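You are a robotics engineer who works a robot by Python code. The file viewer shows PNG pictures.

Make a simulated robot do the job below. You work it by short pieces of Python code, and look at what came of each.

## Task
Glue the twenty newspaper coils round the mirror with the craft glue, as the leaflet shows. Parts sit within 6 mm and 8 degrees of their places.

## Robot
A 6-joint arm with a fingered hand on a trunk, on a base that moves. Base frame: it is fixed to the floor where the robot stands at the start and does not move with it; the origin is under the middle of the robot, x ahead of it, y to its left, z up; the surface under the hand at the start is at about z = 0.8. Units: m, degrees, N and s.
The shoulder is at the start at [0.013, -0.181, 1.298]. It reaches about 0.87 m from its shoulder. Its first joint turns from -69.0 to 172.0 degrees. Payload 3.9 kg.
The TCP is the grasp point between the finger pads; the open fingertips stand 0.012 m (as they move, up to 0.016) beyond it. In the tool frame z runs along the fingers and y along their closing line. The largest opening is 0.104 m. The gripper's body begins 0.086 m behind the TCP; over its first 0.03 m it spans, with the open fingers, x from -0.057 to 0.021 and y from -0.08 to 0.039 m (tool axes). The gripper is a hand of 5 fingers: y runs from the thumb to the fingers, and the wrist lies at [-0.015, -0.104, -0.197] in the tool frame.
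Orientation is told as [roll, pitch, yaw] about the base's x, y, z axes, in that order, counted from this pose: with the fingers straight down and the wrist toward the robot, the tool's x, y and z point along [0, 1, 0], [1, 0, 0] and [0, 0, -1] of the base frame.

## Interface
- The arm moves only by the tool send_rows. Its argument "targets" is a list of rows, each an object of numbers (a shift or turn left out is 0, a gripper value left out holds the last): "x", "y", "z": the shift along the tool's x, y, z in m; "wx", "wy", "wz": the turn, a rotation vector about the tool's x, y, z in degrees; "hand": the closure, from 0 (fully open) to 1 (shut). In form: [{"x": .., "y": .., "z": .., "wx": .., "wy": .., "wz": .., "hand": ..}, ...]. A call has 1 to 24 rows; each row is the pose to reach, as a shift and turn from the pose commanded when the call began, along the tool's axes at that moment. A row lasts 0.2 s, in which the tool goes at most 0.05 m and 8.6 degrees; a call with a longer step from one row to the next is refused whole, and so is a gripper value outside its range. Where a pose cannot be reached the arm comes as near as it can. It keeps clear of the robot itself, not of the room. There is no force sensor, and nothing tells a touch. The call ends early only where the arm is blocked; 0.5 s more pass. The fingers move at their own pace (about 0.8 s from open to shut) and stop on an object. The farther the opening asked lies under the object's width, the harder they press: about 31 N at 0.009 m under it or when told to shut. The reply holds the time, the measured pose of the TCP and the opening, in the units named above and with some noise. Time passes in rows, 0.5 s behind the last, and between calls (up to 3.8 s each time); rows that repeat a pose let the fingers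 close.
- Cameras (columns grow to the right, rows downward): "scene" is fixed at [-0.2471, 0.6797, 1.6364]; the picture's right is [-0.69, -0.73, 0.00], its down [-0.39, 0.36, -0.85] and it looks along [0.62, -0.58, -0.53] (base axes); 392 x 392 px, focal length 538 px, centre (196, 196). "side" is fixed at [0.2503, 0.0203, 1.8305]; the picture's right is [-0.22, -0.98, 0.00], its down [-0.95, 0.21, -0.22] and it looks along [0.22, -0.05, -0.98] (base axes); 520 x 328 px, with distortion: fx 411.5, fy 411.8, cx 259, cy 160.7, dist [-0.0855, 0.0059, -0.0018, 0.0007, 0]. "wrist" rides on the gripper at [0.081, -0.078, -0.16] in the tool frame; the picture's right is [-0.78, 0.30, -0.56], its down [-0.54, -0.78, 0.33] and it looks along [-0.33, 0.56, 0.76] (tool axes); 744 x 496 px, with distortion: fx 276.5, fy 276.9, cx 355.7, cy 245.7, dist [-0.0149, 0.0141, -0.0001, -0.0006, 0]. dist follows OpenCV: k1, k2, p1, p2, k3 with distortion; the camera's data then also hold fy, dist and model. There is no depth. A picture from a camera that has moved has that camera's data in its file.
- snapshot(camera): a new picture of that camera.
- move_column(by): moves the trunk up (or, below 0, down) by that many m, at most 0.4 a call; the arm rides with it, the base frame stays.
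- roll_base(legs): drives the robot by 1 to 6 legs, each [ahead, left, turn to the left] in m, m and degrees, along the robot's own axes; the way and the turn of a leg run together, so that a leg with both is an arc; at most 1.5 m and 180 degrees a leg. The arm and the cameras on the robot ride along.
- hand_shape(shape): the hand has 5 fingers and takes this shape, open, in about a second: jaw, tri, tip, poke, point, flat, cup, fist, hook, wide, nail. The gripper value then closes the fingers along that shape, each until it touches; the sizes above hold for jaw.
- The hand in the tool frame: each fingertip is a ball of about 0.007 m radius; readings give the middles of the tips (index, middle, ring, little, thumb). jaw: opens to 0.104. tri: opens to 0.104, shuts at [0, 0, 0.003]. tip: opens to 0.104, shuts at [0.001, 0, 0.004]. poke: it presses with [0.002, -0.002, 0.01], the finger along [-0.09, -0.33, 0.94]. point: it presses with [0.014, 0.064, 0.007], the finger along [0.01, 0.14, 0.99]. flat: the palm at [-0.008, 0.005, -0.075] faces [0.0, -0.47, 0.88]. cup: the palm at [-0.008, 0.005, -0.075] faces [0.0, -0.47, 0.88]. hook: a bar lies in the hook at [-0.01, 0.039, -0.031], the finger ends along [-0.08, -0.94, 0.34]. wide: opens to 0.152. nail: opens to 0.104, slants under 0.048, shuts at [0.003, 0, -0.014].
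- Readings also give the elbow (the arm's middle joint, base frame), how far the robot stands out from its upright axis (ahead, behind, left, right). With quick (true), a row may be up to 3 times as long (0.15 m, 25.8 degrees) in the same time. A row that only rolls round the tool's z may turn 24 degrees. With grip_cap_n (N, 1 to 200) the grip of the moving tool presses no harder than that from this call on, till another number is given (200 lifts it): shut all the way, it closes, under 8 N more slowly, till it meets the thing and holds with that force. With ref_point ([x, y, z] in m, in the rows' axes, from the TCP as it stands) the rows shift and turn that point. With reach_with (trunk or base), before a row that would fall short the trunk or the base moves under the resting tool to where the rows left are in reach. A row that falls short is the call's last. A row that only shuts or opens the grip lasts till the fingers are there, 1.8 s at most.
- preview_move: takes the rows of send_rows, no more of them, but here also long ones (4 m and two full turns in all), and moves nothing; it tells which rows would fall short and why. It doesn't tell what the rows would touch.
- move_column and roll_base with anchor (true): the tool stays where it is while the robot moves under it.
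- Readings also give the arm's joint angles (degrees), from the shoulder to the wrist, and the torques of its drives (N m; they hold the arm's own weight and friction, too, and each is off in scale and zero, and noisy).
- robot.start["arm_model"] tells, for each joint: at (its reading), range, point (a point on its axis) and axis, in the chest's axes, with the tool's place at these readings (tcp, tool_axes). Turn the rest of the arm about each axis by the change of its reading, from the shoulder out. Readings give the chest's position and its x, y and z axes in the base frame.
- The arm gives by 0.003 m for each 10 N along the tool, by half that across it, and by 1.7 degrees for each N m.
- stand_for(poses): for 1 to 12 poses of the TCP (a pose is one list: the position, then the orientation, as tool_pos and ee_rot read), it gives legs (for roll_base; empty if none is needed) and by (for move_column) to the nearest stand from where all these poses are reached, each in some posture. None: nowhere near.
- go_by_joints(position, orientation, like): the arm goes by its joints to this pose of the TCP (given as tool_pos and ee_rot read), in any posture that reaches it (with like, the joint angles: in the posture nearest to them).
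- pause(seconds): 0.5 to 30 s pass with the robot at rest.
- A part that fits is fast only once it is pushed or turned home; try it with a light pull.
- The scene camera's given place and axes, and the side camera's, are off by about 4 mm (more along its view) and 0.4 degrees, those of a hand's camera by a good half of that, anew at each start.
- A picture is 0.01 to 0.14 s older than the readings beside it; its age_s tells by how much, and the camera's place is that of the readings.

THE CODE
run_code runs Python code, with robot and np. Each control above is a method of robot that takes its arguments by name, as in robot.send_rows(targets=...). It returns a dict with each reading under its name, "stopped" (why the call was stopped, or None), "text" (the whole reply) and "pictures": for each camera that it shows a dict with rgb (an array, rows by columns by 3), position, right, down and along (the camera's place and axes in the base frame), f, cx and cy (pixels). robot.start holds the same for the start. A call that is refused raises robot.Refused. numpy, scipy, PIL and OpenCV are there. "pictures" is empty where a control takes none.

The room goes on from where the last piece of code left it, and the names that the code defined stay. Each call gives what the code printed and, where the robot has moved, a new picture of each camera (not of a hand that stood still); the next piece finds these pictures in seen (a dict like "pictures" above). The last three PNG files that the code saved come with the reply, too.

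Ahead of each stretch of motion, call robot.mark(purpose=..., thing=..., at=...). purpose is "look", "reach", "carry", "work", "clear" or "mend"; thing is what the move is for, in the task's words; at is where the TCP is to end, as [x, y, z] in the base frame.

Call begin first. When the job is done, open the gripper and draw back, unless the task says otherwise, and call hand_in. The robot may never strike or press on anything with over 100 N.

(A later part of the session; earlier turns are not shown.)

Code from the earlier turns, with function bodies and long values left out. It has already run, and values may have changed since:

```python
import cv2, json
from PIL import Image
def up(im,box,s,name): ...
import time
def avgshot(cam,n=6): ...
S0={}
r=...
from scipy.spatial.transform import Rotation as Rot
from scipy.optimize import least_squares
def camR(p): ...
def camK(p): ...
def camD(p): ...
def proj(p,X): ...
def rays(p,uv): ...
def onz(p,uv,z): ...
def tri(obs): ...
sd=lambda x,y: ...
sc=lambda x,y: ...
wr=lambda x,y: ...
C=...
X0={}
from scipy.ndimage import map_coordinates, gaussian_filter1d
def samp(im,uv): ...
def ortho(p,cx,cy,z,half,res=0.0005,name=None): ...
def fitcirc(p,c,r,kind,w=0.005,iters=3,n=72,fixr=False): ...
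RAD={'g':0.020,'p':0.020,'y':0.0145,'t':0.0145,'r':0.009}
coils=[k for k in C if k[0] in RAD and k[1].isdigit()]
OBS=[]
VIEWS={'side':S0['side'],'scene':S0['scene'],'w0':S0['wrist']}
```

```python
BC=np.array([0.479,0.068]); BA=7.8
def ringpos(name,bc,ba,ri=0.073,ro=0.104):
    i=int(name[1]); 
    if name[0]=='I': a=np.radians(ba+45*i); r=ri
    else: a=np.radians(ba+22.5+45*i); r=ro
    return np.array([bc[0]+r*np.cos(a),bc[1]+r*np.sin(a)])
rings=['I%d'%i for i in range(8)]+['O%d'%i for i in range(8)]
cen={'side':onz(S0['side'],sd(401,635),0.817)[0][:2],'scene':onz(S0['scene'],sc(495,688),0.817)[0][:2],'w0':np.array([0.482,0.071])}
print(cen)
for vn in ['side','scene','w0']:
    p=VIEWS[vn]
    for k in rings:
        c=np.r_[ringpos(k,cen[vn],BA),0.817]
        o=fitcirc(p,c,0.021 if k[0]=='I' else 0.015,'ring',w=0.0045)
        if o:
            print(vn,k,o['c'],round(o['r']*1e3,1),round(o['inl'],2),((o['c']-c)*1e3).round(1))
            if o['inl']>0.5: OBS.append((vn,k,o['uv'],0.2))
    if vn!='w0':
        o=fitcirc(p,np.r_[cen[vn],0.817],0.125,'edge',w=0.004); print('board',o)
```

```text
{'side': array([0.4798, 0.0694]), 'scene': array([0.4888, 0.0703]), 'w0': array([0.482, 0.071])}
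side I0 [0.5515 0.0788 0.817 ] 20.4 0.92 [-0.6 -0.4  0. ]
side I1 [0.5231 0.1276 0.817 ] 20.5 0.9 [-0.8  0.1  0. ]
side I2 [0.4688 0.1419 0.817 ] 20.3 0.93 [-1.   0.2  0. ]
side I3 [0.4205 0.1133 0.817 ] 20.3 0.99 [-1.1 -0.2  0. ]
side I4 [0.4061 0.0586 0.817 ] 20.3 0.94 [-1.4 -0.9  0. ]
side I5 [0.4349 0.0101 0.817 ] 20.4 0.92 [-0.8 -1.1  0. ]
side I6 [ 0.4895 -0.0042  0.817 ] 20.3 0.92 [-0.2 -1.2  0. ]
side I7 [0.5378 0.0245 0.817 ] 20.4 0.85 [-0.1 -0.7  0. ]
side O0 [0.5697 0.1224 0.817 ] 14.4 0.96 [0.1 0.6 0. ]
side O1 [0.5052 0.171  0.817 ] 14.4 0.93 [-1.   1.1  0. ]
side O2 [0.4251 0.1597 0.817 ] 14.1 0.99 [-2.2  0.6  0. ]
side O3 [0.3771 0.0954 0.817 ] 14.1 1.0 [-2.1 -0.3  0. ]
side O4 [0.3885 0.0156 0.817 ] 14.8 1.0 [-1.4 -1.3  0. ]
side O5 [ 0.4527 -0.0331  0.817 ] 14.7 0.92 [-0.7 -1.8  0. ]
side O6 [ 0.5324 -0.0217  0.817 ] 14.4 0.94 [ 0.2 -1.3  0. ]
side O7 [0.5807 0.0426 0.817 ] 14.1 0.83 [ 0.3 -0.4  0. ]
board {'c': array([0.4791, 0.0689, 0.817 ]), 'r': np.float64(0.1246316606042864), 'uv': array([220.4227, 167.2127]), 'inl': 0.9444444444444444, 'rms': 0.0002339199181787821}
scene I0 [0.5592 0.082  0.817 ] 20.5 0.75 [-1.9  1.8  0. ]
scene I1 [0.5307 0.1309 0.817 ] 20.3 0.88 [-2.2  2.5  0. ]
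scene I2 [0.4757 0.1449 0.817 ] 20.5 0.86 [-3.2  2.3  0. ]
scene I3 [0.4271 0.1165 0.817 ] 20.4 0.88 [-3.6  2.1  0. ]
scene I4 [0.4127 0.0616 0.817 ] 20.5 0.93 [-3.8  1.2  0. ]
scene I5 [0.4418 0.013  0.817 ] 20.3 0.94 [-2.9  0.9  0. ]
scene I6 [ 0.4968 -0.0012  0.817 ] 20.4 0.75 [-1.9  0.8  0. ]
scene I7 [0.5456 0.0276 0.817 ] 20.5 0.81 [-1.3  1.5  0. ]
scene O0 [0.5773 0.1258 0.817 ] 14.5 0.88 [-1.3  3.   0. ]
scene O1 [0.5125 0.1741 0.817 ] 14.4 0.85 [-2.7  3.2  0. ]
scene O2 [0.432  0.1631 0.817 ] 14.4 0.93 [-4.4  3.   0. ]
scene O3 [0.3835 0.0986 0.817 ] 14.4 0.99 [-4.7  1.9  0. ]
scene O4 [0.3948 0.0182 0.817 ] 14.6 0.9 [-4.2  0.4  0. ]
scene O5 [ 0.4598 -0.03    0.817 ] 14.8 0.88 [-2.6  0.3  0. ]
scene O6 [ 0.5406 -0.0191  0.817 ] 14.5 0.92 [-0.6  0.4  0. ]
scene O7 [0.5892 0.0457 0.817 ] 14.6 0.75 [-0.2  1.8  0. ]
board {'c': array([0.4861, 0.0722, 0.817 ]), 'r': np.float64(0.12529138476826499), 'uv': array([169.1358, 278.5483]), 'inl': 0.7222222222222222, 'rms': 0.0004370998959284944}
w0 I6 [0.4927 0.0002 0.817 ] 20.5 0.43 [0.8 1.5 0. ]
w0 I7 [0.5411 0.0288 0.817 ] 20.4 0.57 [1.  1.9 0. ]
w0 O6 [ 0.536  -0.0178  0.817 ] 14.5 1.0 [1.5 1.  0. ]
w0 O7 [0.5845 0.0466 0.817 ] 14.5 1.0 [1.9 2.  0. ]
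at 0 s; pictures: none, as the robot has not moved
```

```python
ps=[robot.snapshot(camera='wrist') for i in range(6)]
print(ps[0].keys())
for r in ps: p=r['pictures']['wrist']; print(p['position'],p['along'],p['right'])
def corr(p,d):
    R=camR(p); q=dict(p); R2=R@Rot.from_rotvec(np.radians(d[3:6])).as_matrix()
    q['position']=np.array(p['position'])+R@(np.array(d[:3])*1e-3); q['right'],q['down'],q['along']=R2.T; return q
CAL={'side':np.zeros(6),'scene':np.zeros(6),'wrist':np.zeros(6)}
def bundle(verbose=True):
    global CAL,COIL,BOARD,ZC,VD
    wv=[v for v in VIEWS if v[0]=='w']
    names=sorted({o[1] for o in OBS if o[1] in coils})
    x0=np.r_[CAL['side'],CAL['scene'],CAL['wrist'],BOARD,ZC,np.concatenate([COIL[k] for k in names]),np.zeros(6*len(wv))]
    byv={}
    for o in OBS: byv.setdefault(o[0],[]).append(o)
    def unpack(x):
        cal={'side':x[:6],'scene':x[6:12],'wrist':x[12:18]}; b=x[18:24]; zc=x[24]
        co={k:x[25+2*i:27+2*i] for i,k in enumerate(names)}; n=25+2*len(names)
        vd={v:x[n+6*i:n+6*i+6] for i,v in enumerate(wv)}
        return cal,b,zc,co,vd
    def f(x,det=False):
        cal,b,zc,co,vd=unpack(x); R=[]; D={}
        for v,os in byv.items():
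            p=corr(VIEWS[v],cal['wrist']+vd[v] if v[0]=='w' else cal[v])
            X=np.array([np.r_[co[o[1]],zc] if o[1] in co else np.r_[ringpos(o[1],b[:2],b[2],b[4],b[5]),b[3]] for o in os])
            e=proj(p,X)-np.array([o[2] for o in os]); D[v]=e
            en=e/np.array([o[3] for o in os])[:,None]
            R.append((np.sign(en)*np.sqrt(2*(np.sqrt(1+en**2/2)-1)*2)).ravel())
        if det: return D
        R+= [cal['side']/[3,3,5,.3,.3,.3],cal['scene']/[3,3,5,.3,.3,.3],cal['wrist']/[1.8,1.8,3,.18,.18,.18]]
        R+= [vd[v]/[.4,.4,.4,.08,.08,.08] for v in wv]
        return np.concatenate(R)
    o=least_squares(f,x0,x_scale='jac')
    cal,BOARD,ZC,co,VD=unpack(o.x); CAL=cal; COIL.update(co)
    if verbose:
        cov=np.linalg.inv(o.jac.T@o.jac); s=np.sqrt(np.diag(cov))
        print('CAL',CAL); print('BOARD',BOARD,'+-',s[18:24],'ZC',ZC,s[24])
        for v,e in f(o.x,True).items(): print(v,len(e),'rms',np.sqrt((e**2).mean()).round(2),VD.get(v,''))
BOARD=np.array([0.482,0.071,7.9,0.817,0.0735,0.105]); ZC=0.8275; COIL={k:X0[k][:2].copy() for k in coils}
bundle()
def cal(p,cam): return corr(p,CAL[cam])
for k in coils: print(k,COIL[k])
for k,(a,b,c) in C.items():
    if k in coils: continue
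    obs=[]
    if a: obs.append((cal(S0['side'],'side'),sd(*a)))
    if b: obs.append((cal(S0['scene'],'scene'),sc(*b)))
    if c: obs.append((cal(S0['wrist'],'wrist'),wr(*c)+[.5,0]))
    X0[k],e=tri(obs); print(k,X0[k],[tuple(x) for x in np.array(e).tolist()])
```

```text
dict_keys(['stopped', 'text', 'taken', 'pictures'])
[ 0.4079 -0.2135  1.2234] [ 0.5551 -0.3328 -0.7622] [ 0.2962 -0.7772  0.5551]
[ 0.4079 -0.2135  1.2234] [ 0.5551 -0.3328 -0.7622] [ 0.2962 -0.7772  0.5551]
[ 0.4079 -0.2135  1.2234] [ 0.5551 -0.3328 -0.7622] [ 0.2962 -0.7772  0.5551]
[ 0.4079 -0.2135  1.2234] [ 0.5551 -0.3328 -0.7622] [ 0.2962 -0.7772  0.5551]
[ 0.4079 -0.2135  1.2234] [ 0.5551 -0.3328 -0.7622] [ 0.2962 -0.7772  0.5551]
[ 0.4079 -0.2135  1.2234] [ 0.5551 -0.3328 -0.7622] [ 0.2962 -0.7772  0.5551]
CAL {'side': array([-1.0135,  0.2528, -0.0695,  0.1156, -0.1691, -0.0414]), 'scene': array([-1.106 , -0.4864,  0.8337, -0.1434,  0.1562, -0.0693]), 'wrist': array([ 0.2564,  0.6234,  0.0528,  0.067 , -0.0103, -0.0759])}
BOARD [0.4817 0.0726 8.0915 0.8168 0.0736 0.1054] +- [0.0024 0.002  0.1382 0.0034 0.0003 0.0005] ZC 0.8236516327245218 0.00346755968489885
side 34 rms 0.06 
scene 36 rms 0.09 
w0 23 rms 0.03 [ 0.0127  0.0308  0.0009  0.0132 -0.002  -0.015 ]
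t1 [ 0.6471 -0.0595]
r1 [ 0.6467 -0.1056]
p1 [ 0.5995 -0.1018]
g1 [ 0.6322 -0.182 ]
t2 [ 0.6552 -0.2377]
r2 [ 0.6591 -0.2828]
r3 [ 0.5764 -0.1527]
p2 [ 0.5686 -0.2162]
y1 [ 0.5734 -0.269 ]
g2 [ 0.5733 -0.3437]
y2 [ 0.5145 -0.3556]
t3 [ 0.4602 -0.3638]
t4 [ 0.5147 -0.2721]
g3 [ 0.5176 -0.1544]
y3 [ 0.5085 -0.0885]
r4 [ 0.4626 -0.1034]
g4 [ 0.408  -0.1093]
y4 [ 0.4234 -0.1759]
p3 [ 0.4602 -0.2281]
p4 [ 0.4553 -0.3034]
pinA [ 0.587  -0.006   0.8155] [(0.1, 0.0), (0.0, 0.1), (-0.1, -0.3)]
pinB [ 0.4037 -0.0323  0.8142] [(0.0, 0.0), (-0.1, -0.0)]
pinC [0.3772 0.151  0.8149] [(-0.1, -0.1), (0.1, 0.0)]
pinD [0.561  0.1774 0.8151] [(0.1, 0.0), (-0.1, -0.0)]
tip [ 0.6519 -0.3286  0.9379] [(0.0, -0.2), (0.2, 0.0), (-0.3, -0.2)]
hang [0.6158 0.0908 0.8139] [(0.1, 0.0), (-0.1, -0.0)]
mat1 [0.6378 0.2351 0.8071] [(0.3, 0.2), (-0.3, -0.1)]
mat2 [0.3232 0.1892 0.8098] [(0.2, 0.1), (-0.3, -0.1)]
mat3 [ 0.4085 -0.402   0.8082] [(0.2, -0.0), (-0.1, -0.4)]
boxtop [ 0.6993 -0.1531  0.889 ] [(0.4, -0.2), (-0.0, 0.2), (-0.5, -0.5)]
cardR [ 0.7049 -0.1351  0.8065] [(0.3, -0.2), (-0.3, -0.2), (-0.6, 0.5)]
at 0 s; pictures: none, as the robot has not moved
```

```python
AM=robot.start['arm_model']
JI=[0,1,3,4,5,6]
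AT=np.array(AM['at']); PT=np.array(AM['point']); AX=np.array(AM['axis']); RG=np.array(AM['range'])
TA=np.array(AM['tool_axes']).T; u,s,vt=np.linalg.svd(TA); TA=u@vt
CHP=np.array(robot.start['chest position']); CHR=np.array(robot.start['chest axes']).T
R0=np.array([[0,1,0],[1,0,0],[0,0,-1.]]).T
def rpy2R(e): return Rot.from_euler('xyz',e,degrees=True).as_matrix()@R0
def R2rpy(R): return Rot.from_matrix(R@R0.T).as_euler('xyz',degrees=True)
def fk(q,chp=None,pts=False):
    chp=CHP if chp is None else chp
    R=np.eye(3); t=np.zeros(3); J=[]
    for j in JI:
        J.append(R@PT[j]+t)
        Rj=Rot.from_rotvec(AX[j]/np.linalg.norm(AX[j])*np.radians(q[j]-AT[j])).as_matrix()
        t=R@(PT[j]-Rj@PT[j])+t; R=R@Rj
    p=CHR@(R@np.array(AM['tcp'])+t)+chp; Rt=CHR@R@TA
    if pts: return p,Rt,[CHR@x+chp for x in J]
    return p,Rt
def ik(p,R,q0,chp=None):
    def f(x):
        q=np.zeros(7); q[JI]=x; pp,RR=fk(q,chp)
        return np.r_[(pp-p)*1000,np.degrees(Rot.from_matrix(R.T@RR).as_rotvec())*3]
    x0=np.clip(np.array(q0,float)[JI],RG[JI,0]+.01,RG[JI,1]-.01)
    o=least_squares(f,x0,bounds=(RG[JI,0],RG[JI,1]),max_nfev=60)
    q=np.zeros(7); q[JI]=o.x; return q,np.linalg.norm(o.fun)
p,R,J=fk(AT,pts=True); print(p,R2rpy(R)); print(np.array(J))
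print('j6 axis in tool',TA.T@AX[6],'j5 pt',TA.T@(PT[5]-AM['tcp']),'j6 pt',TA.T@(PT[6]-AM['tcp']))
# surroundings
sc0=cal(S0['scene'],'scene'); sd0=cal(S0['side'],'side'); w00=cal(S0['wrist'],'wrist')
print('wall corner',onz(sc0,sc(965,65),0.805),'wall edge',onz(sc0,sc(1300,178),0.805))
print('table corner',onz(w00,(411,446),0.805),onz(w00,(416,370),0.805))
print('card TR',tri([(sc0,(775/6,100+52/6)),(sc0,(775/6+1e-3,100+52/6))])[0] if 0 else '')
print('card TL',tri([(sc0,(0,164)),(sd0,(70+42/6,148/6))]))
print('card BL',tri([(sc0,(318/6,100+1132/6)),(sd0,(70+375/6,750/6))]))
up(S0['scene']['rgb'],(0,0,392,392),3,'a.png'); up(S0['side']['rgb'],(0,0,520,328),3,'b.png');
```

```text
[ 0.4846 -0.2918  1.0664] [-0.0859  0.0115  0.0005]
[[ 0.0129 -0.112   1.2967]
 [ 0.0129 -0.1817  1.2966]
 [ 0.1768 -0.2863  1.0272]
 [ 0.2557 -0.2789  1.0904]
 [ 0.3802 -0.3065  1.2637]
 [ 0.4133 -0.3066  1.2197]]
j6 axis in tool [-0.0001  0.6018  0.7986] j5 pt [-0.015  -0.1045 -0.1972] j6 pt [-0.015  -0.0713 -0.1533]
wall corner [[ 0.7531 -0.576   0.805 ]] wall edge [[ 0.5135 -0.6123  0.805 ]]
table corner [[ 0.4319 -0.6254  0.805 ]] [[ 0.5512 -0.6074  0.805 ]]
card TR 
card TL (array([0.7782, 0.2901, 1.082 ]), [array([-1.9, -1.1]), array([1.8, 1.4])])
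card BL (array([0.6466, 0.2786, 0.8047]), [array([0.2, 0.1]), array([-0.2, -0.1])])
at 0 s; pictures: a.png, b.png
```

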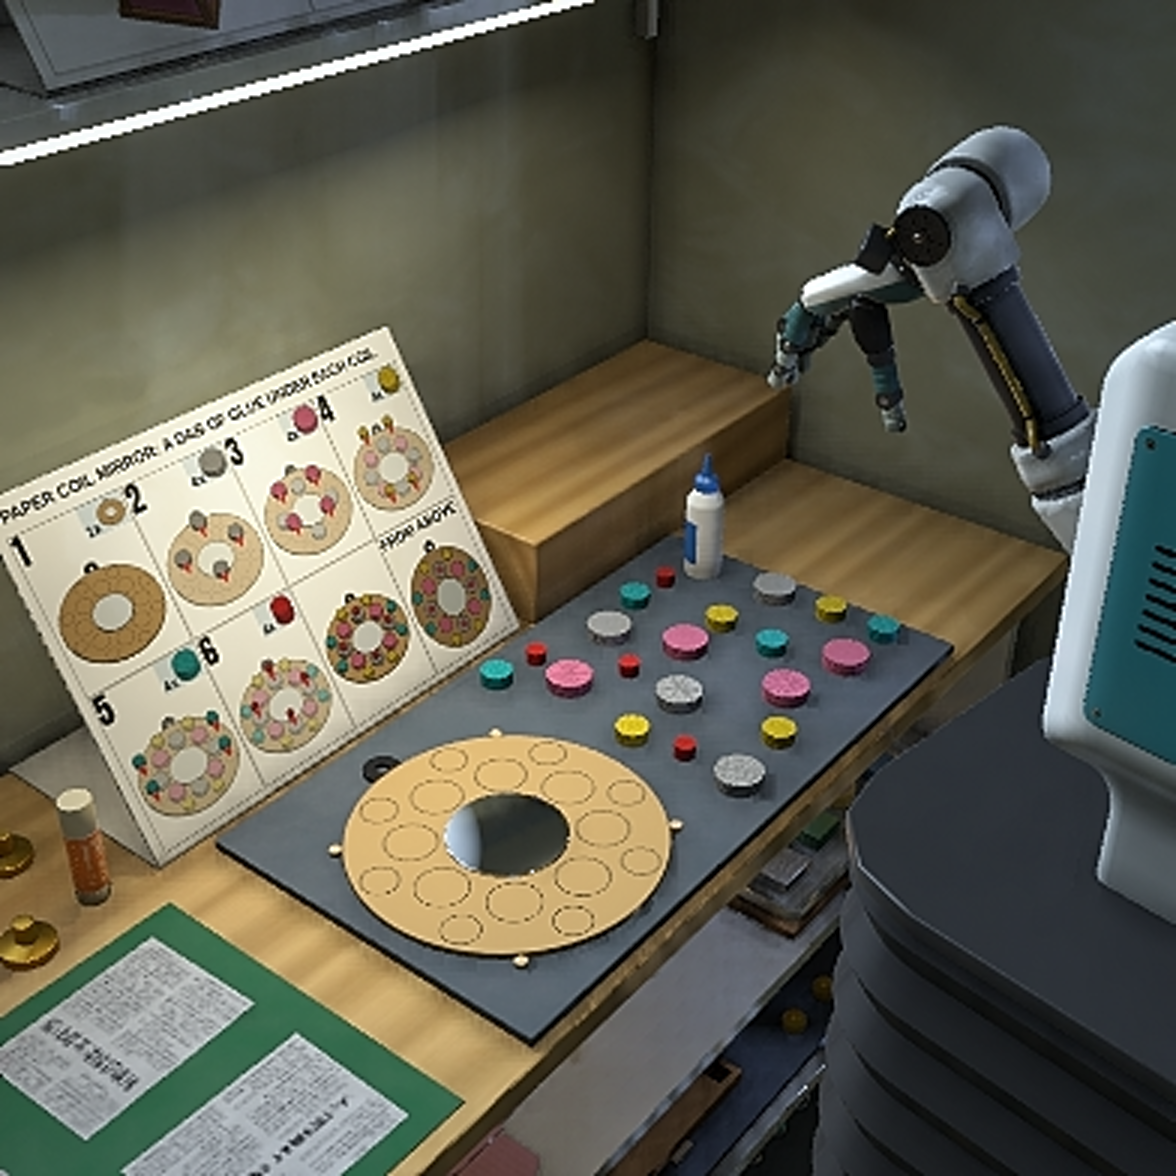

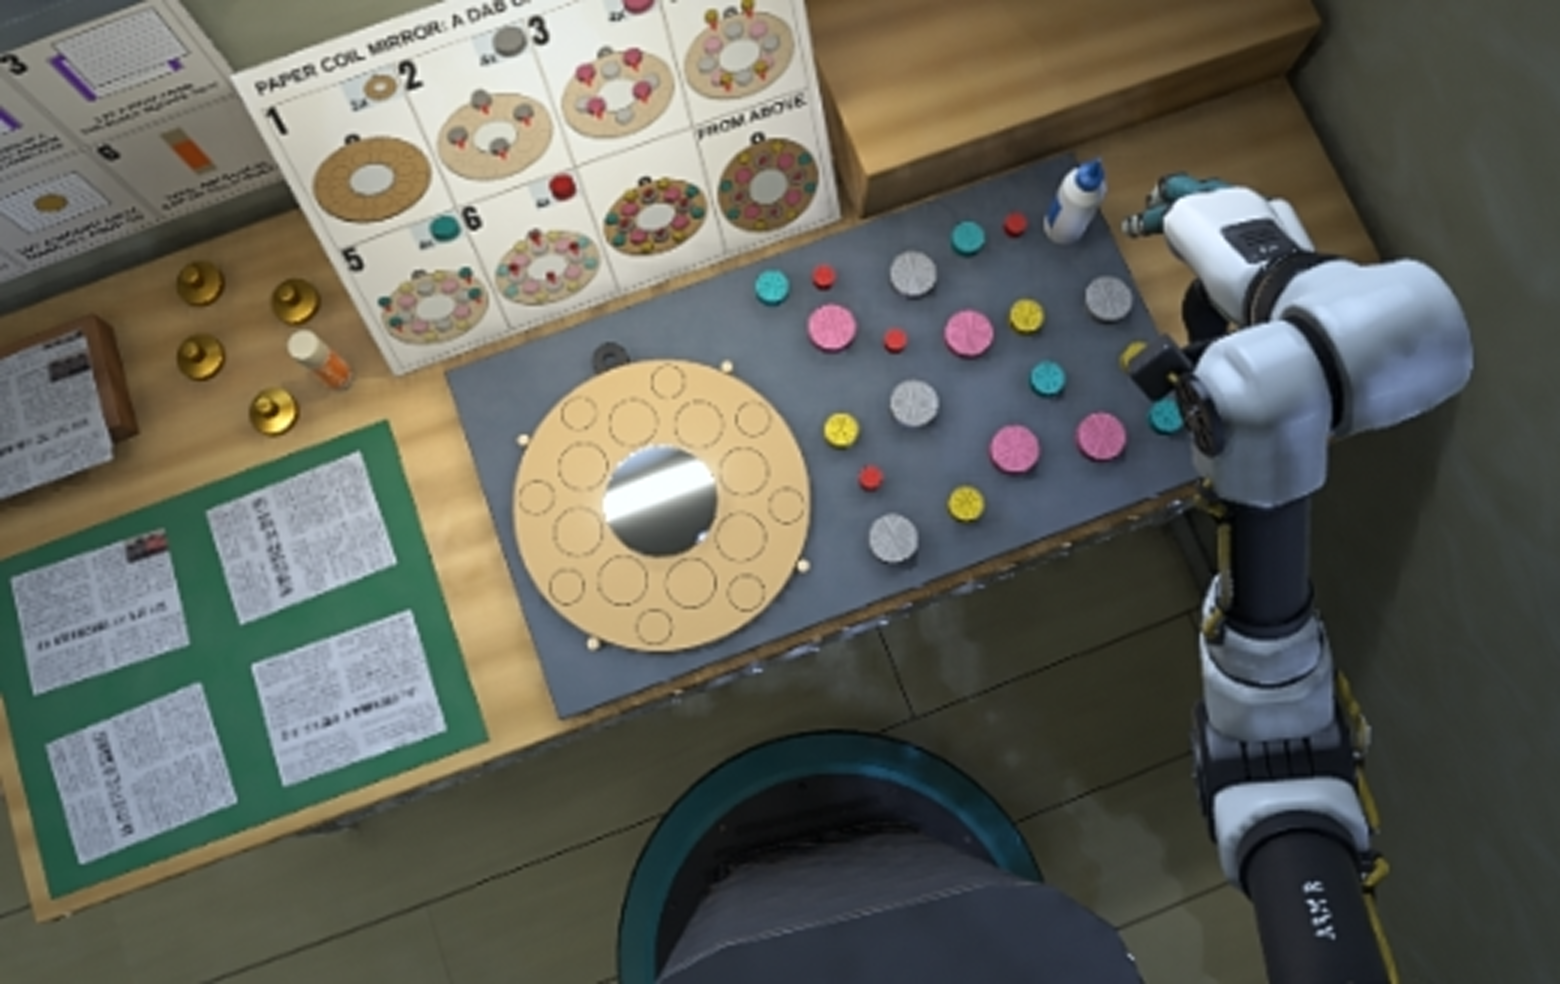

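```python
def overlay(p,box,s,items,name):
    o=up(p['rgb'],box,s,name).copy()
    for X,col in items:
        uv=(proj(p,X)-box[:2])*s
        if len(uv)>8: cv2.polylines(o,[uv.round().astype(np.int32)],True,col,1,cv2.LINE_AA)
        else:
            for u in uv: cv2.circle(o,tuple(int(round(t)) for t in u),3,col,-1)
    Image.fromarray(o).save(name); return o
def circ3(c,n,r,N=40):
    n=np.array(n,float); n/=np.linalg.norm(n); a=np.cross(n,[.3,.5,.81]); a/=np.linalg.norm(a); b=np.cross(n,a); t=np.arange(N)*2*np.pi/N
    return np.array(c)+r*(np.cos(t)[:,None]*a+np.sin(t)[:,None]*b)
W=J[4]+[0,-.003,0]; a5=CHR@AX[5]; a4=CHR@AX[4]
it=[(circ3(W+a5*d,a5,r),c) for d,r,c in [(-.04,.04,(255,0,0)),(0.04,.05,(0,255,0)),(0.10,.05,(255,255,0))]]
it+=[(circ3(W-a4*d,a4,.035),(0,255,255)) for d in (0.1,0.2)]
cp=np.array(S0['wrist']['position']); it+=[(np.array([cp,W]),(255,0,255)),(circ3(cp,S0['wrist']['along'],0.02),(255,0,255))]
tp=np.array(robot.start['tool_pos']); it+=[(tp+np.array(robot.start['fingertips'])@R0.T,(255,0,0))]
overlay(sd0,(360,40,510,240),6,it,'a.png'); overlay(sc0,(240,30,392,190),7,it,'b.png');
```

```text
at 0 s; pictures: a.png, b.png
```

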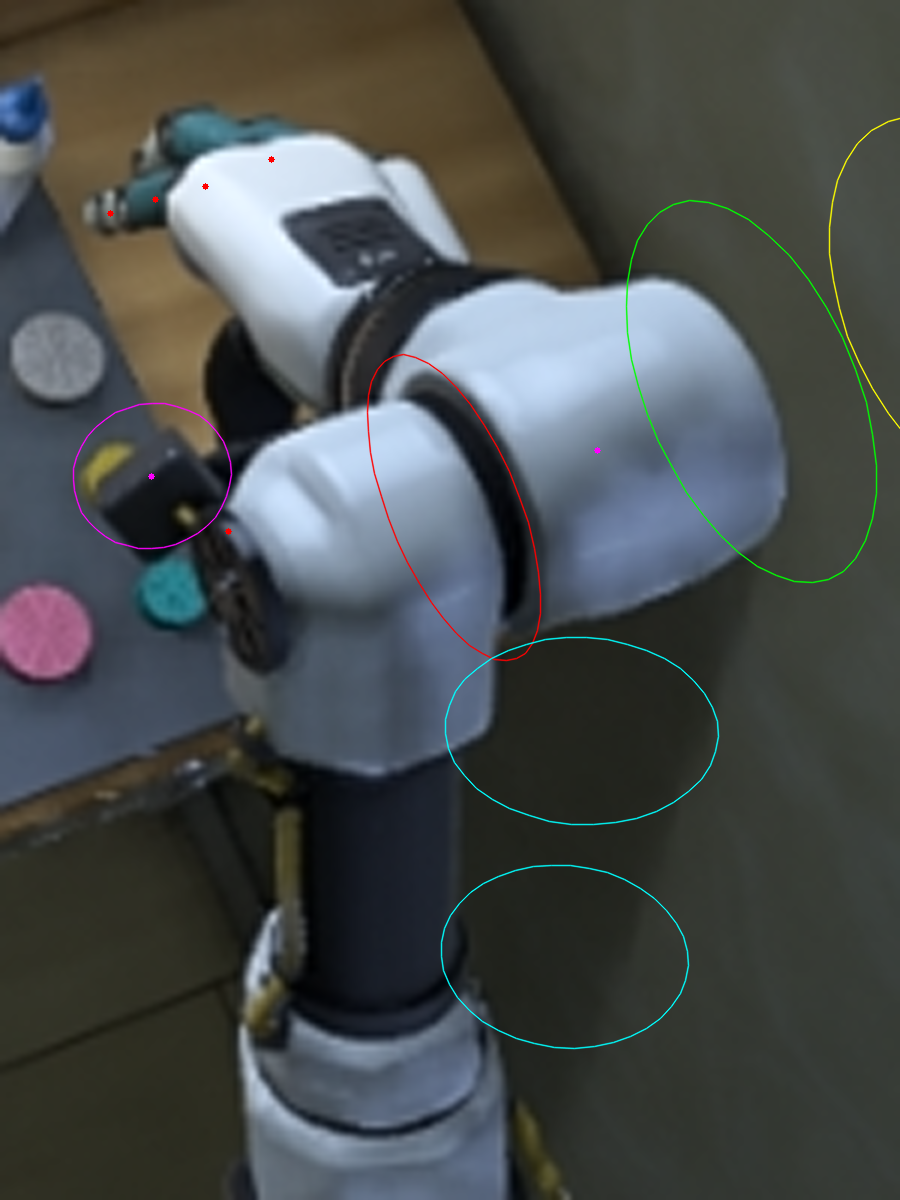

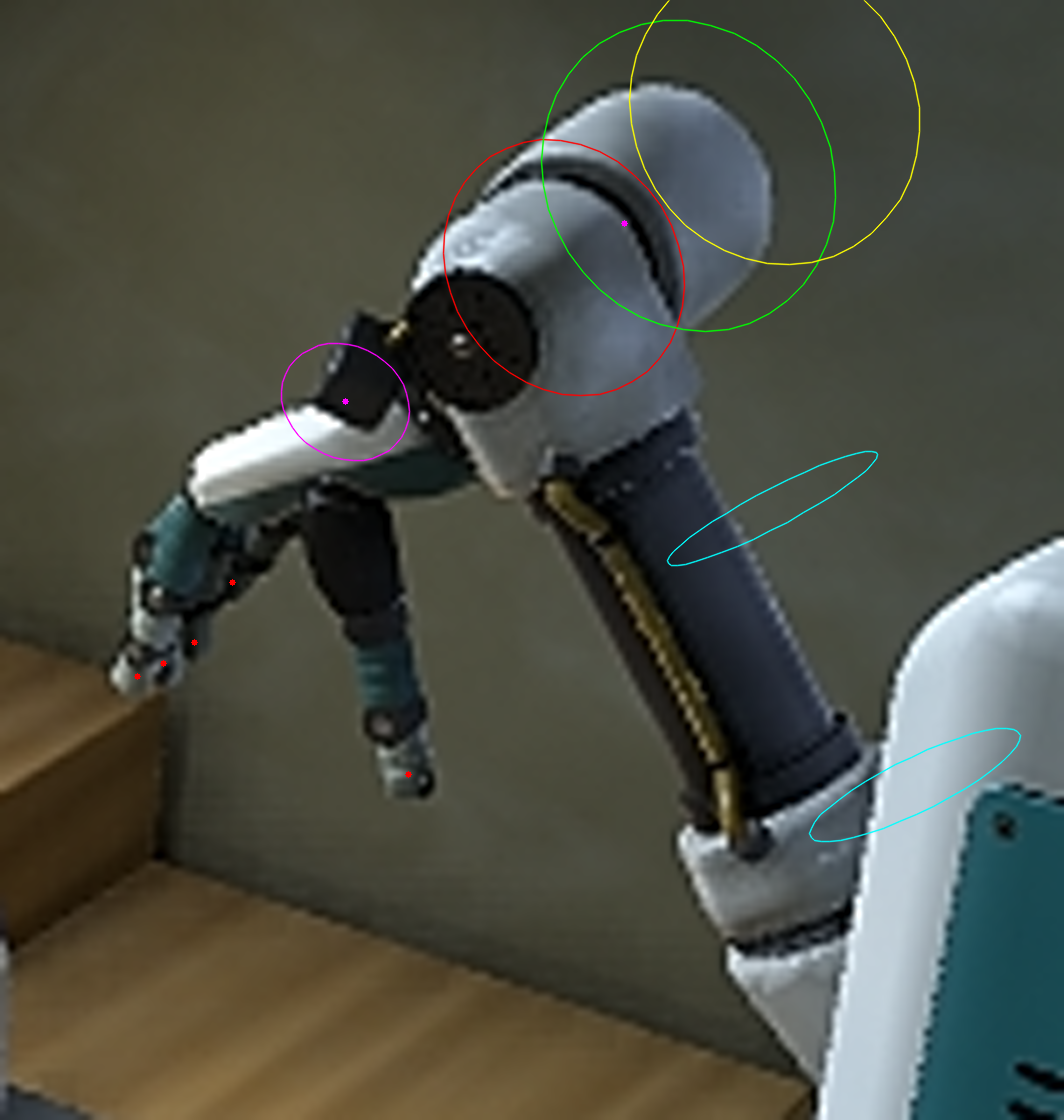

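```python
BOT=np.array([0.652,-0.3286]); ZM=0.809; ZB=0.8165
def Rpick(psi,al):
    ps,a=np.radians([psi,al]); z=np.array([np.cos(ps)*np.cos(a),np.sin(ps)*np.cos(a),-np.sin(a)])
    y=np.array([np.sin(ps),-np.cos(ps),0]); return np.c_[np.cross(y,z),y,z]
def low(q,chp=None):
    p,R,J=fk(q,chp,True); W=J[4]; 
    h=R@np.array([0,.6018,.7986]); f=J[3]-J[2]
    a4=(J[3]-J[2]); 
    # j5 axis
    RR=np.eye(3)
    for j in JI[:4]: RR=RR@Rot.from_rotvec(AX[j]/np.linalg.norm(AX[j])*np.radians(q[j]-AT[j])).as_matrix()
    a5=CHR@RR@AX[5]; s=np.sqrt(max(1-a5[2]**2,0))
    wl=min((W+a5*d)[2]-r*s for d,r in [(-.095,.03),(-.06,.042),(.04,.038)])
    return dict(wr=round(wl,3),cam=round((p+R@[.081,-.078,-.165])[2]-.024,3),palm=round(min((p+R@v)[2] for v in np.array([[-.058,0,-.07],[-.058,-.04,-.12],[-.05,.025,-.015]])),3),el=J[2].round(2).tolist())
for al in (10,15,20):
  for psi in (10,25,40,55,70):
    R=Rpick(psi,al); p=np.r_[BOT,0.867]; 
    for q0 in ([40,18,0,60,-70,-40,0],[40,18,0,60,70,-40,0]):
        q,e=ik(p,R,q0)
        if e<1: print(al,psi,q.round(0),low(q)); break
    else: print(al,psi,'no',e)
```

```text
10 10 [ 19.  11.   0.  67. 111.  23. -14.] {'wr': np.float64(0.84), 'cam': np.float64(0.951), 'palm': np.float64(0.82), 'el': [0.14, -0.24, 1.0]}
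10 25 [ 19.  18.   0.  64. 125.   5. -23.] {'wr': np.float64(0.836), 'cam': np.float64(0.951), 'palm': np.float64(0.82), 'el': [0.14, -0.29, 1.01]}
10 40 [ 23.  22.   0.  55. 117. -15. -14.] {'wr': np.float64(0.84), 'cam': np.float64(0.951), 'palm': np.float64(0.82), 'el': [0.16, -0.31, 1.03]}
10 55 no 2.836422567054783
10 70 no 28.45802857378024
15 10 [ 19.  13.   0.  69. 126.  25. -31.] {'wr': np.float64(0.851), 'cam': np.float64(0.964), 'palm': np.float64(0.823), 'el': [0.14, -0.26, 1.0]}
15 25 [ 19.  21.   0.  61. 162.   4. -61.] {'wr': np.float64(0.849), 'cam': np.float64(0.964), 'palm': np.float64(0.823), 'el': [0.14, -0.3, 1.01]}
15 40 [ 21.  19.   0.  62.  77. -12.  20.] {'wr': np.float64(0.85), 'cam': np.float64(0.964), 'palm': np.float64(0.823), 'el': [0.15, -0.29, 1.01]}
15 55 [ 34.  25.   0.  39. 110. -36. -17.] {'wr': np.float64(0.855), 'cam': np.float64(0.964), 'palm': np.float64(0.823), 'el': [0.2, -0.32, 1.06]}
15 70 no 21.860726704232704
20 10 [ 19.  14.   0.  71. 138.  29. -43.] {'wr': np.float64(0.866), 'cam': np.float64(0.976), 'palm': np.float64(0.825), 'el': [0.14, -0.26, 1.0]}
20 25 no 9.291259822418127
20 40 [ 21.  17.   0.  64.  52. -14.  40.] {'wr': np.float64(0.866), 'cam': np.float64(0.976), 'palm': np.float64(0.825), 'el': [0.15, -0.28, 1.01]}
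20 55 [ 30.  24.   0.  49.  95. -32.  -3.] {'wr': np.float64(0.87), 'cam': np.float64(0.976), 'palm': np.float64(0.825), 'el': [0.19, -0.32, 1.05]}
20 70 no 15.344402087179347
at 0 s; pictures: none, as the robot has not moved
```

```python
def bt(al): a=np.radians(al); return np.array([np.cos(a),0,-np.sin(a)])
def Rdab(b_t,phi,th,gam=0):
    ph,t=np.radians([phi,th]); d=np.array([np.cos(ph),np.sin(ph),0]); zz=np.array([0,0,1.])
    b=d*np.sin(t)-zz*np.cos(t); n=-d*np.cos(t)-zz*np.sin(t); n=-(-d*np.cos(t)-zz*np.sin(t))*1
    # n: unit normal to b, pointing forward & up ; the hand axis must point forward & down => use -(...) test both
    h=np.array([0,.6018,.7986]); hp=h-b_t*(h@b_t); hp/=np.linalg.norm(hp)
    return b,n,hp
def Rdab(b_t,phi,th,gam=0):
    # phi: heading of the hand; the nozzle leans back toward the wrist by th
    ph,t=np.radians([phi,th]); d=np.array([np.cos(ph),np.sin(ph),0]); zz=np.array([0,0,1.])
    b=-d*np.sin(t)-zz*np.cos(t); n=d*np.cos(t)-zz*np.sin(t)
    n=Rot.from_rotvec(b*np.radians(gam)).apply(n)
    h=np.array([0,.6018,.7986]); hp=h-b_t*(h@b_t); hp/=np.linalg.norm(hp)
    return np.c_[b,n,np.cross(b,n)]@np.c_[b_t,hp,np.cross(b_t,hp)].T
L=0.071
for al in (15,):
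 for th in (35,42):
  for phi in (0,20,40,60,80):
    R=Rdab(bt(al),phi,th); out=[]
    for k in ('O0','O2','O4','O6'):
        tip=np.r_[ringpos(k,BOARD[:2],BOARD[2]),ZB+.002]; p=tip-R@bt(al)*L
        best=None
        for q0 in ([30,18,0,90,-40,-40,-40],[30,18,0,90,60,-40,-130],[30,18,0,90,-100,-40,10]):
            q,e=ik(p,R,q0)
            if e<1: best=q;break
        print(th,phi,k,None if best is None else (q.round(0),{a:(float(b) if a!='el' else b) for a,b in low(q).items()}))
```

```text
35 0 O0 None
35 0 O2 None
35 0 O4 None
35 0 O6 None
35 20 O0 None
35 20 O2 None
35 20 O4 None
35 20 O6 (array([   6.,  -14.,    0.,   81., -154.,   26.,   37.]), {'wr': 0.888, 'cam': 0.844, 'palm': 0.917, 'el': [0.07, -0.1, 0.98]})
35 40 O0 (array([  20.,  -23.,    0.,   54., -135.,   26.,    5.]), {'wr': 0.873, 'cam': 0.844, 'palm': 0.917, 'el': [0.14, -0.05, 1.02]})
35 40 O2 None
35 40 O4 (array([ -18.,  -20.,    0.,  100., -133.,   44.,    2.]), {'wr': 0.873, 'cam': 0.844, 'palm': 0.917, 'el': [-0.06, -0.07, 0.99]})
35 40 O6 (array([   8.,   -8.,    0.,   77., -128.,   41.,   11.]), {'wr': 0.874, 'cam': 0.844, 'palm': 0.917, 'el': [0.09, -0.13, 0.98]})
35 60 O0 (array([  25.,  -18.,    0.,   48., -124.,   46.,   -8.]), {'wr': 0.872, 'cam': 0.844, 'palm': 0.917, 'el': [0.17, -0.08, 1.02]})
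35 60 O2 None
35 60 O4 (array([ -11.,  -10.,    0.,   97., -124.,   62.,   -2.]), {'wr': 0.873, 'cam': 0.844, 'palm': 0.917, 'el': [-0.02, -0.12, 0.97]})
35 60 O6 (array([  14.,   -3.,    0.,   69., -115.,   59.,   -3.]), {'wr': 0.872, 'cam': 0.844, 'palm': 0.917, 'el': [0.12, -0.17, 0.98]})
35 80 O0 (array([  36.,  -13.,    0.,   33., -117.,   63.,  -22.]), {'wr': 0.873, 'cam': 0.844, 'palm': 0.917, 'el': [0.22, -0.11, 1.05]})
35 80 O2 (array([   5.,  -23.,    0.,   74., -134.,   71.,  -12.]), {'wr': 0.872, 'cam': 0.844, 'palm': 0.917, 'el': [0.07, -0.05, 0.99]})
35 80 O4 (array([  -3.,   -4.,    0.,   89., -117.,   79.,   -9.]), {'wr': 0.872, 'cam': 0.844, 'palm': 0.917, 'el': [0.02, -0.16, 0.97]})
35 80 O6 (array([  23.,    1.,    0.,   56., -111.,   77.,  -16.]), {'wr': 0.872, 'cam': 0.844, 'palm': 0.917, 'el': [0.17, -0.19, 1.0]})
42 0 O0 None
42 0 O2 None
42 0 O4 None
42 0 O6 None
42 20 O0 None
42 20 O2 None
42 20 O4 None
42 20 O6 None
42 40 O0 (array([  24.,  -23.,    0.,   54., -153.,   32.,   23.]), {'wr': 0.9, 'cam': 0.863, 'palm': 0.908, 'el': [0.16, -0.05, 1.03]})
42 40 O2 None
42 40 O4 (array([ -16.,  -21.,    0.,  103., -147.,   49.,   14.]), {'wr': 0.896, 'cam': 0.863, 'palm': 0.908, 'el': [-0.04, -0.06, 0.99]})
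42 40 O6 (array([  11.,   -9.,    0.,   78., -141.,   46.,   22.]), {'wr': 0.899, 'cam': 0.863, 'palm': 0.908, 'el': [0.1, -0.13, 0.98]})
42 60 O0 (array([  28.,  -18.,    0.,   48., -136.,   47.,    2.]), {'wr': 0.893, 'cam': 0.863, 'palm': 0.908, 'el': [0.18, -0.08, 1.03]})
42 60 O2 None
42 60 O4 (array([  -9.,  -12.,    0.,   99., -135.,   65.,    5.]), {'wr': 0.894, 'cam': 0.863, 'palm': 0.908, 'el': [-0.01, -0.11, 0.97]})
42 60 O6 (array([  16.,   -4.,    0.,   71., -126.,   61.,    4.]), {'wr': 0.894, 'cam': 0.863, 'palm': 0.908, 'el': [0.13, -0.16, 0.99]})
42 80 O0 (array([  37.,  -14.,    0.,   35., -127.,   62.,  -14.]), {'wr': 0.893, 'cam': 0.863, 'palm': 0.908, 'el': [0.23, -0.1, 1.06]})
42 80 O2 None
42 80 O4 (array([  -2.,   -7.,    0.,   92., -127.,   82.,   -4.]), {'wr': 0.893, 'cam': 0.863, 'palm': 0.908, 'el': [0.03, -0.14, 0.97]})
42 80 O6 (array([  24.,   -1.,    0.,   60., -120.,   78.,  -10.]), {'wr': 0.892, 'cam': 0.863, 'palm': 0.908, 'el': [0.17, -0.18, 1.0]})
at 0 s; pictures: none, as the robot has not moved
```

```python
def Rz(a): return Rot.from_euler('z',a,degrees=True).as_matrix()
def ikb(p,R,seeds,st):
    B=Rz(st[2]); pl=B.T@(p-np.array([st[0],st[1],st[3]])); Rl=B.T@R
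    for q0 in seeds:
        q,e=ik(pl,Rl,q0)
        if e<1 and q[5]<0: return q
    return None
def Rdown(yaw): return Rz(yaw)@R0
seedsD=[[20,5,0,80,-30,-30,-70],[20,5,0,80,-90,-30,-10],[20,5,0,80,30,-30,-130]]
def fmt(q): return 'None' if q is None else ' '.join('%4d'%round(x) for x in q[JI])
for st in ([0,0,20,0],[0,0,20,-.08],[0,0.1,8,0],[0,0.12,8,-.08]):
    print('STAND',st)
    for psi in (20,35,50,65):
        print(' pick',psi,fmt(ikb(np.r_[BOT,.867],Rpick(psi,15),[[30,25,0,60,90,-30,0],[30,25,0,60,30,-30,60]],st)))
    for phi in (-10,10,30,50):
        R=Rdab(bt(15),phi,40); 
        print(' dab',phi,[fmt(ikb(np.r_[ringpos(k,BOARD[:2],BOARD[2]),ZB+.002]-R@bt(15)*L,R,seedsD,st)) for k in ('O0','O2','O4','O6')])
    for yaw in (-45,0,45,75):
        print(' place',yaw,[fmt(ikb(np.r_[ringpos(k,BOARD[:2],BOARD[2]),.83],Rdown(yaw),[[10,5,0,90,0,-60,0]],st)) for k in ('O0','O2','O4','O6')])
```

```text
STAND [0, 0, 20, 0]
 pick 20 None
 pick 35 None
 pick 50 None
 pick 65   15   47   38  144  -44  -27
 dab -10 ['None', 'None', 'None', '   8  -17   78  -67  -40  -40']
 dab 10 ['None', 'None', 'None', '   3  -17   90  -33  -32  -80']
 dab 30 ['None', 'None', 'None', '   1  -10  101    6  -41 -117']
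 dab 50 ['  16  -17   84   19  -46 -139', 'None', ' -20  -22  123   24  -56 -151', '   1    1  105   35  -52 -136']
 place -45 ['None', 'None', 'None', '  18  -16   76  -50  -80   71']
 place 0 ['  26  -22   64  -40  -59   35', 'None', 'None', '  10  -11   93  -23  -67   21']
 place 45 ['  27  -14   73    1  -65  -23', 'None', '  -8  -18  118    1  -77  -33', '  12    3   97   18  -74  -24']
 place 75 ['  35   -7   64   23  -76  -53', 'None', '  -2   -6  116   24  -91  -52', '  18    9   89   39  -85  -52']
STAND [0, 0, 20, -0.08]
 pick 20 None
 pick 35 None
 pick 50 None
 pick 65    0   59   65  151  -28  -15
 dab -10 ['None', 'None', 'None', '  10  -23   91  -59  -48  -58']
 dab 10 ['None', 'None', 'None', '   6  -21  103  -28  -46  -93']
 dab 30 ['None', 'None', 'None', '   4  -13  113    2  -56 -116']
 dab 50 ['  18  -20   95   12  -59 -134', 'None', 'None', '   3    1  117   30  -64 -128']
 place -45 ['None', 'None', 'None', '  21  -19   86  -52  -90   61']
 place 0 ['None', 'None', 'None', '  14  -13  103  -24  -81   15']
 place 45 ['  29  -16   83   -1  -78  -22', 'None', '  -2  -23  128   -4  -92  -34', '  15    3  107   18  -87  -20']
 place 75 ['  36   -9   77   21  -88  -48', 'None', '   3   -8  126   23 -105  -46', '  21   11  100   41  -95  -43']
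STAND [0, 0.1, 8, 0]
 pick 20 None
 pick 35   18   39   50  136  -13  -20
 pick 50 None
 pick 65 None
 dab -10 ['None', 'None', 'None', '   8  -17   81  -52  -33  -58']
 dab 10 ['None', 'None', 'None', '   4  -15   94  -10  -36 -104']
 dab 30 ['None', 'None', ' -20  -23  122   19  -50 -145', '   3   -5  101   23  -48 -130']
 dab 50 ['  16  -16   86   29  -56 -150', 'None', ' -18   -7  124   39  -62 -151', '   5    6  101   49  -59 -146']
 place -45 ['None', 'None', 'None', '  17  -16   77  -47  -74   60']
 place 0 ['None', 'None', 'None', '  12   -9   92  -14  -66    8']
 place 45 ['  27  -14   73    8  -69  -35', 'None', '  -6   -8  118   15  -82  -38', '  17    4   91   26  -77  -36']
 place 75 ['  37   -9   61   26  -80  -63', 'None', '   1    1  113   35  -96  -58', '  26    8   80   42  -89  -64']
STAND [0, 0.12, 8, -0.08]
 pick 20 None
 pick 35   11   39   70   50   -7   68
 pick 50   22   47   51  120  -31   -1
 pick 65 None
 dab -10 ['None', 'None', 'None', '  10  -20   96  -40  -46  -78']
 dab 10 ['None', 'None', 'None', '   7  -14  107   -8  -51 -107']
 dab 30 ['None', 'None', 'None', '   5   -2  113   21  -60 -122']
 dab 50 ['  17  -16   99   25  -68 -142', 'None', ' -16   -3  137   37  -72 -139', '   7   12  113   48  -67 -134']
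 place -45 ['None', 'None', 'None', '  20  -16   89  -45  -85   49']
 place 0 ['None', 'None', 'None', '  16   -6  103  -11  -81    6']
 place 45 ['  29  -14   85    8  -83  -32', 'None', '  -2   -4  130   18  -97  -31', '  19    9  102   30  -89  -30']
 place 75 ['  37   -7   75   27  -94  -57', 'None', '   4    8  124   43 -105  -46', '  27   13   91   47  -99  -55']
at 0 s; pictures: none, as the robot has not moved
```

```python
AXn=AX/np.maximum(np.linalg.norm(AX,axis=1),1e-9)[:,None]; TCPc=np.array(AM['tcp'])
def rod(a,t):
    K=np.array([[0,-a[2],a[1]],[a[2],0,-a[0]],[-a[1],a[0],0]]); return np.eye(3)+np.sin(t)[:,None,None]*K+(1-np.cos(t))[:,None,None]*(K@K)
def fkv(Q):  # chest frame, Q (n,6)
    n=len(Q); R=np.tile(np.eye(3),(n,1,1)); t=np.zeros((n,3)); Ps=[];As=[]
    for i,j in enumerate(JI):
        Ps.append(R@PT[j]+t); As.append(R@AXn[j]); Rj=rod(AXn[j],np.radians(Q[:,i]-AT[j]))
        t=np.einsum('nij,nj->ni',R,PT[j]-Rj@PT[j])+t; R=R@Rj
    return R@TCPc+t,R@TA,np.stack(Ps,1),np.stack(As,1)
def ikv(P,Rs,Q0,it=40):
    Q=np.array(Q0,float).copy(); w=0.2
    for k in range(it):
        p,R,Ps,As=fkv(Q); e=np.c_[P-p,w*Rot.from_matrix(Rs@R.transpose(0,2,1)).as_rotvec()]
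        Jm=np.concatenate([np.cross(As,p[:,None]-Ps),w*As],2).transpose(0,2,1)
        lam=(1e-6+0.05*(e**2).sum(1))[:,None,None]*np.eye(6)
        dq=np.linalg.solve(Jm.transpose(0,2,1)@Jm+lam,(Jm.transpose(0,2,1)@e[...,None]))[...,0]
        dq=np.degrees(dq); dq/=np.maximum(1,np.abs(dq).max(1)/20)[:,None]
        Q=np.clip(Q+dq,RG[JI,0],RG[JI,1])
    p,R,Ps,As=fkv(Q); e=np.c_[P-p,w*Rot.from_matrix(Rs@R.transpose(0,2,1)).as_rotvec()]
    return Q,np.linalg.norm(e,axis=1)
def tochest(P,Rs,st):
    B=Rz(st[2])@CHR; o=np.array([st[0],st[1],st[3]])+Rz(st[2])@CHP
    return (P-o)@B,B.T@Rs
LO=np.array([-66,-13,2,-164,-115,-172]);HI=RG[JI,1]
def margin(Q,e):
    m=np.minimum(Q-LO,HI-Q); m[:,2]=np.minimum(m[:,2],Q[:,2]-15); m=np.c_[m,(-Q[:,4]-8)]
    return np.where(e<1e-3,m.min(1),-99)
G=[] # (group,param,P,R,seed)
for psi in range(0,91,10):
    for sd_ in ([20,35,60,100,-30,0],[20,35,60,40,-30,60]): G.append(('pick',psi,np.r_[BOT,.867],Rpick(psi,15),sd_))
for phi in range(-20,71,15):
    R=Rdab(bt(15),phi,40)
    for k in ('O0','O1','O2','O3','O4','O6','O7'): G.append(('dab'+k,phi,np.r_[ringpos(k,BOARD[:2],BOARD[2]),ZB+.002]-R@bt(15)*L,R,[10,10,90,-20,-40,-90]))
for k in rings:
    i=int(k[1])
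    if k[0]=='I' and i%2==0: continue
    y0=BOARD[2]+45*i+(0 if k[0]=='I' else 22.5+90); y0=(y0+70)%180-70
    for yaw in (y0,y0+180 if y0<-40 else y0): G.append(('pl'+k,round(yaw),np.r_[ringpos(k,BOARD[:2],BOARD[2]),.83],Rdown(yaw),[10,10,90,0,-70,0]))
for k in ('r2','g2','t3','t1','g4','t2'):
    for yaw in (0,20,40,60): G.append(('c'+k,yaw,np.r_[COIL[k],.82],Rdown(yaw),[10,20,80,20,-70,0]))
GP=np.array([g[2] for g in G]);GR=np.array([g[3] for g in G]);GS=np.array([g[4] for g in G],float); GN=np.array([g[0] for g in G]); print(len(G))
def evalst(st):
    Q,e=ikv(*tochest(GP,GR,st),GS,25); m=margin(Q,e); return {n:(m[GN==n].max(),np.where(GN==n)[0][m[GN==n].argmax()]) for n in dict.fromkeys(GN)},Q
t0=time.time(); res=[]
for s in (0,0.06,0.12,0.18,0.24):
  for yaw in (8,20,30,40,50,60):
    for dz in (0,-0.08):
        st=[-s*np.sin(np.radians(8.2)),s*np.cos(np.radians(8.2)),yaw,dz]; r,Q=evalst(st); v=sorted((round(x[0]),str(n)) for n,x in r.items()); res.append((v[0][0],s,yaw,dz,v[:4]))
for x in sorted(res,reverse=True)[:16]: print(x)
print(time.time()-t0)
```

```text
117
(-31, 0.12, 30, 0, [(-31, 'pick'), (-6, 'plI3'), (0, 'plO1'), (3, 'plO2')])
(-99, 0.24, 60, 0, [(-99, 'cg2'), (-99, 'cg4'), (-99, 'cr2'), (-99, 'ct2')])
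(-99, 0.24, 60, -0.08, [(-99, 'cg2'), (-99, 'cg4'), (-99, 'cr2'), (-99, 'ct1')])
(-99, 0.24, 50, 0, [(-99, 'cg2'), (-99, 'cg4'), (-99, 'cr2'), (-99, 'ct2')])
(-99, 0.24, 50, -0.08, [(-99, 'cg2'), (-99, 'cg4'), (-99, 'cr2'), (-99, 'ct1')])
(-99, 0.24, 40, 0, [(-99, 'cg2'), (-99, 'cg4'), (-99, 'cr2'), (-99, 'ct3')])
(-99, 0.24, 40, -0.08, [(-99, 'cg2'), (-99, 'cg4'), (-99, 'ct3'), (-99, 'plI1')])
(-99, 0.24, 30, 0, [(-99, 'cg2'), (-99, 'cg4'), (-99, 'cr2'), (-99, 'ct2')])
(-99, 0.24, 30, -0.08, [(-99, 'cg4'), (-99, 'cr2'), (-99, 'ct3'), (-99, 'plI5')])
(-99, 0.24, 20, 0, [(-99, 'cg2'), (-99, 'cr2'), (-99, 'ct2'), (-29, 'pick')])
(-99, 0.24, 20, -0.08, [(-99, 'cg4'), (-99, 'cr2'), (-99, 'plI5'), (-14, 'pick')])
(-99, 0.24, 8, 0, [(-99, 'cg2'), (-99, 'cr2'), (-99, 'ct2'), (-99, 'pick')])
(-99, 0.24, 8, -0.08, [(-99, 'cg2'), (-99, 'cr2'), (-99, 'ct2'), (-99, 'plI3')])
(-99, 0.18, 60, 0, [(-99, 'cg2'), (-99, 'cg4'), (-99, 'cr2'), (-99, 'ct3')])
(-99, 0.18, 60, -0.08, [(-99, 'cg2'), (-99, 'cg4'), (-99, 'ct1'), (-99, 'ct2')])
(-99, 0.18, 50, 0, [(-99, 'cg2'), (-99, 'cg4'), (-99, 'cr2'), (-99, 'ct3')])
3.3067946434020996
at 0 s; pictures: none, as the robot has not moved
```

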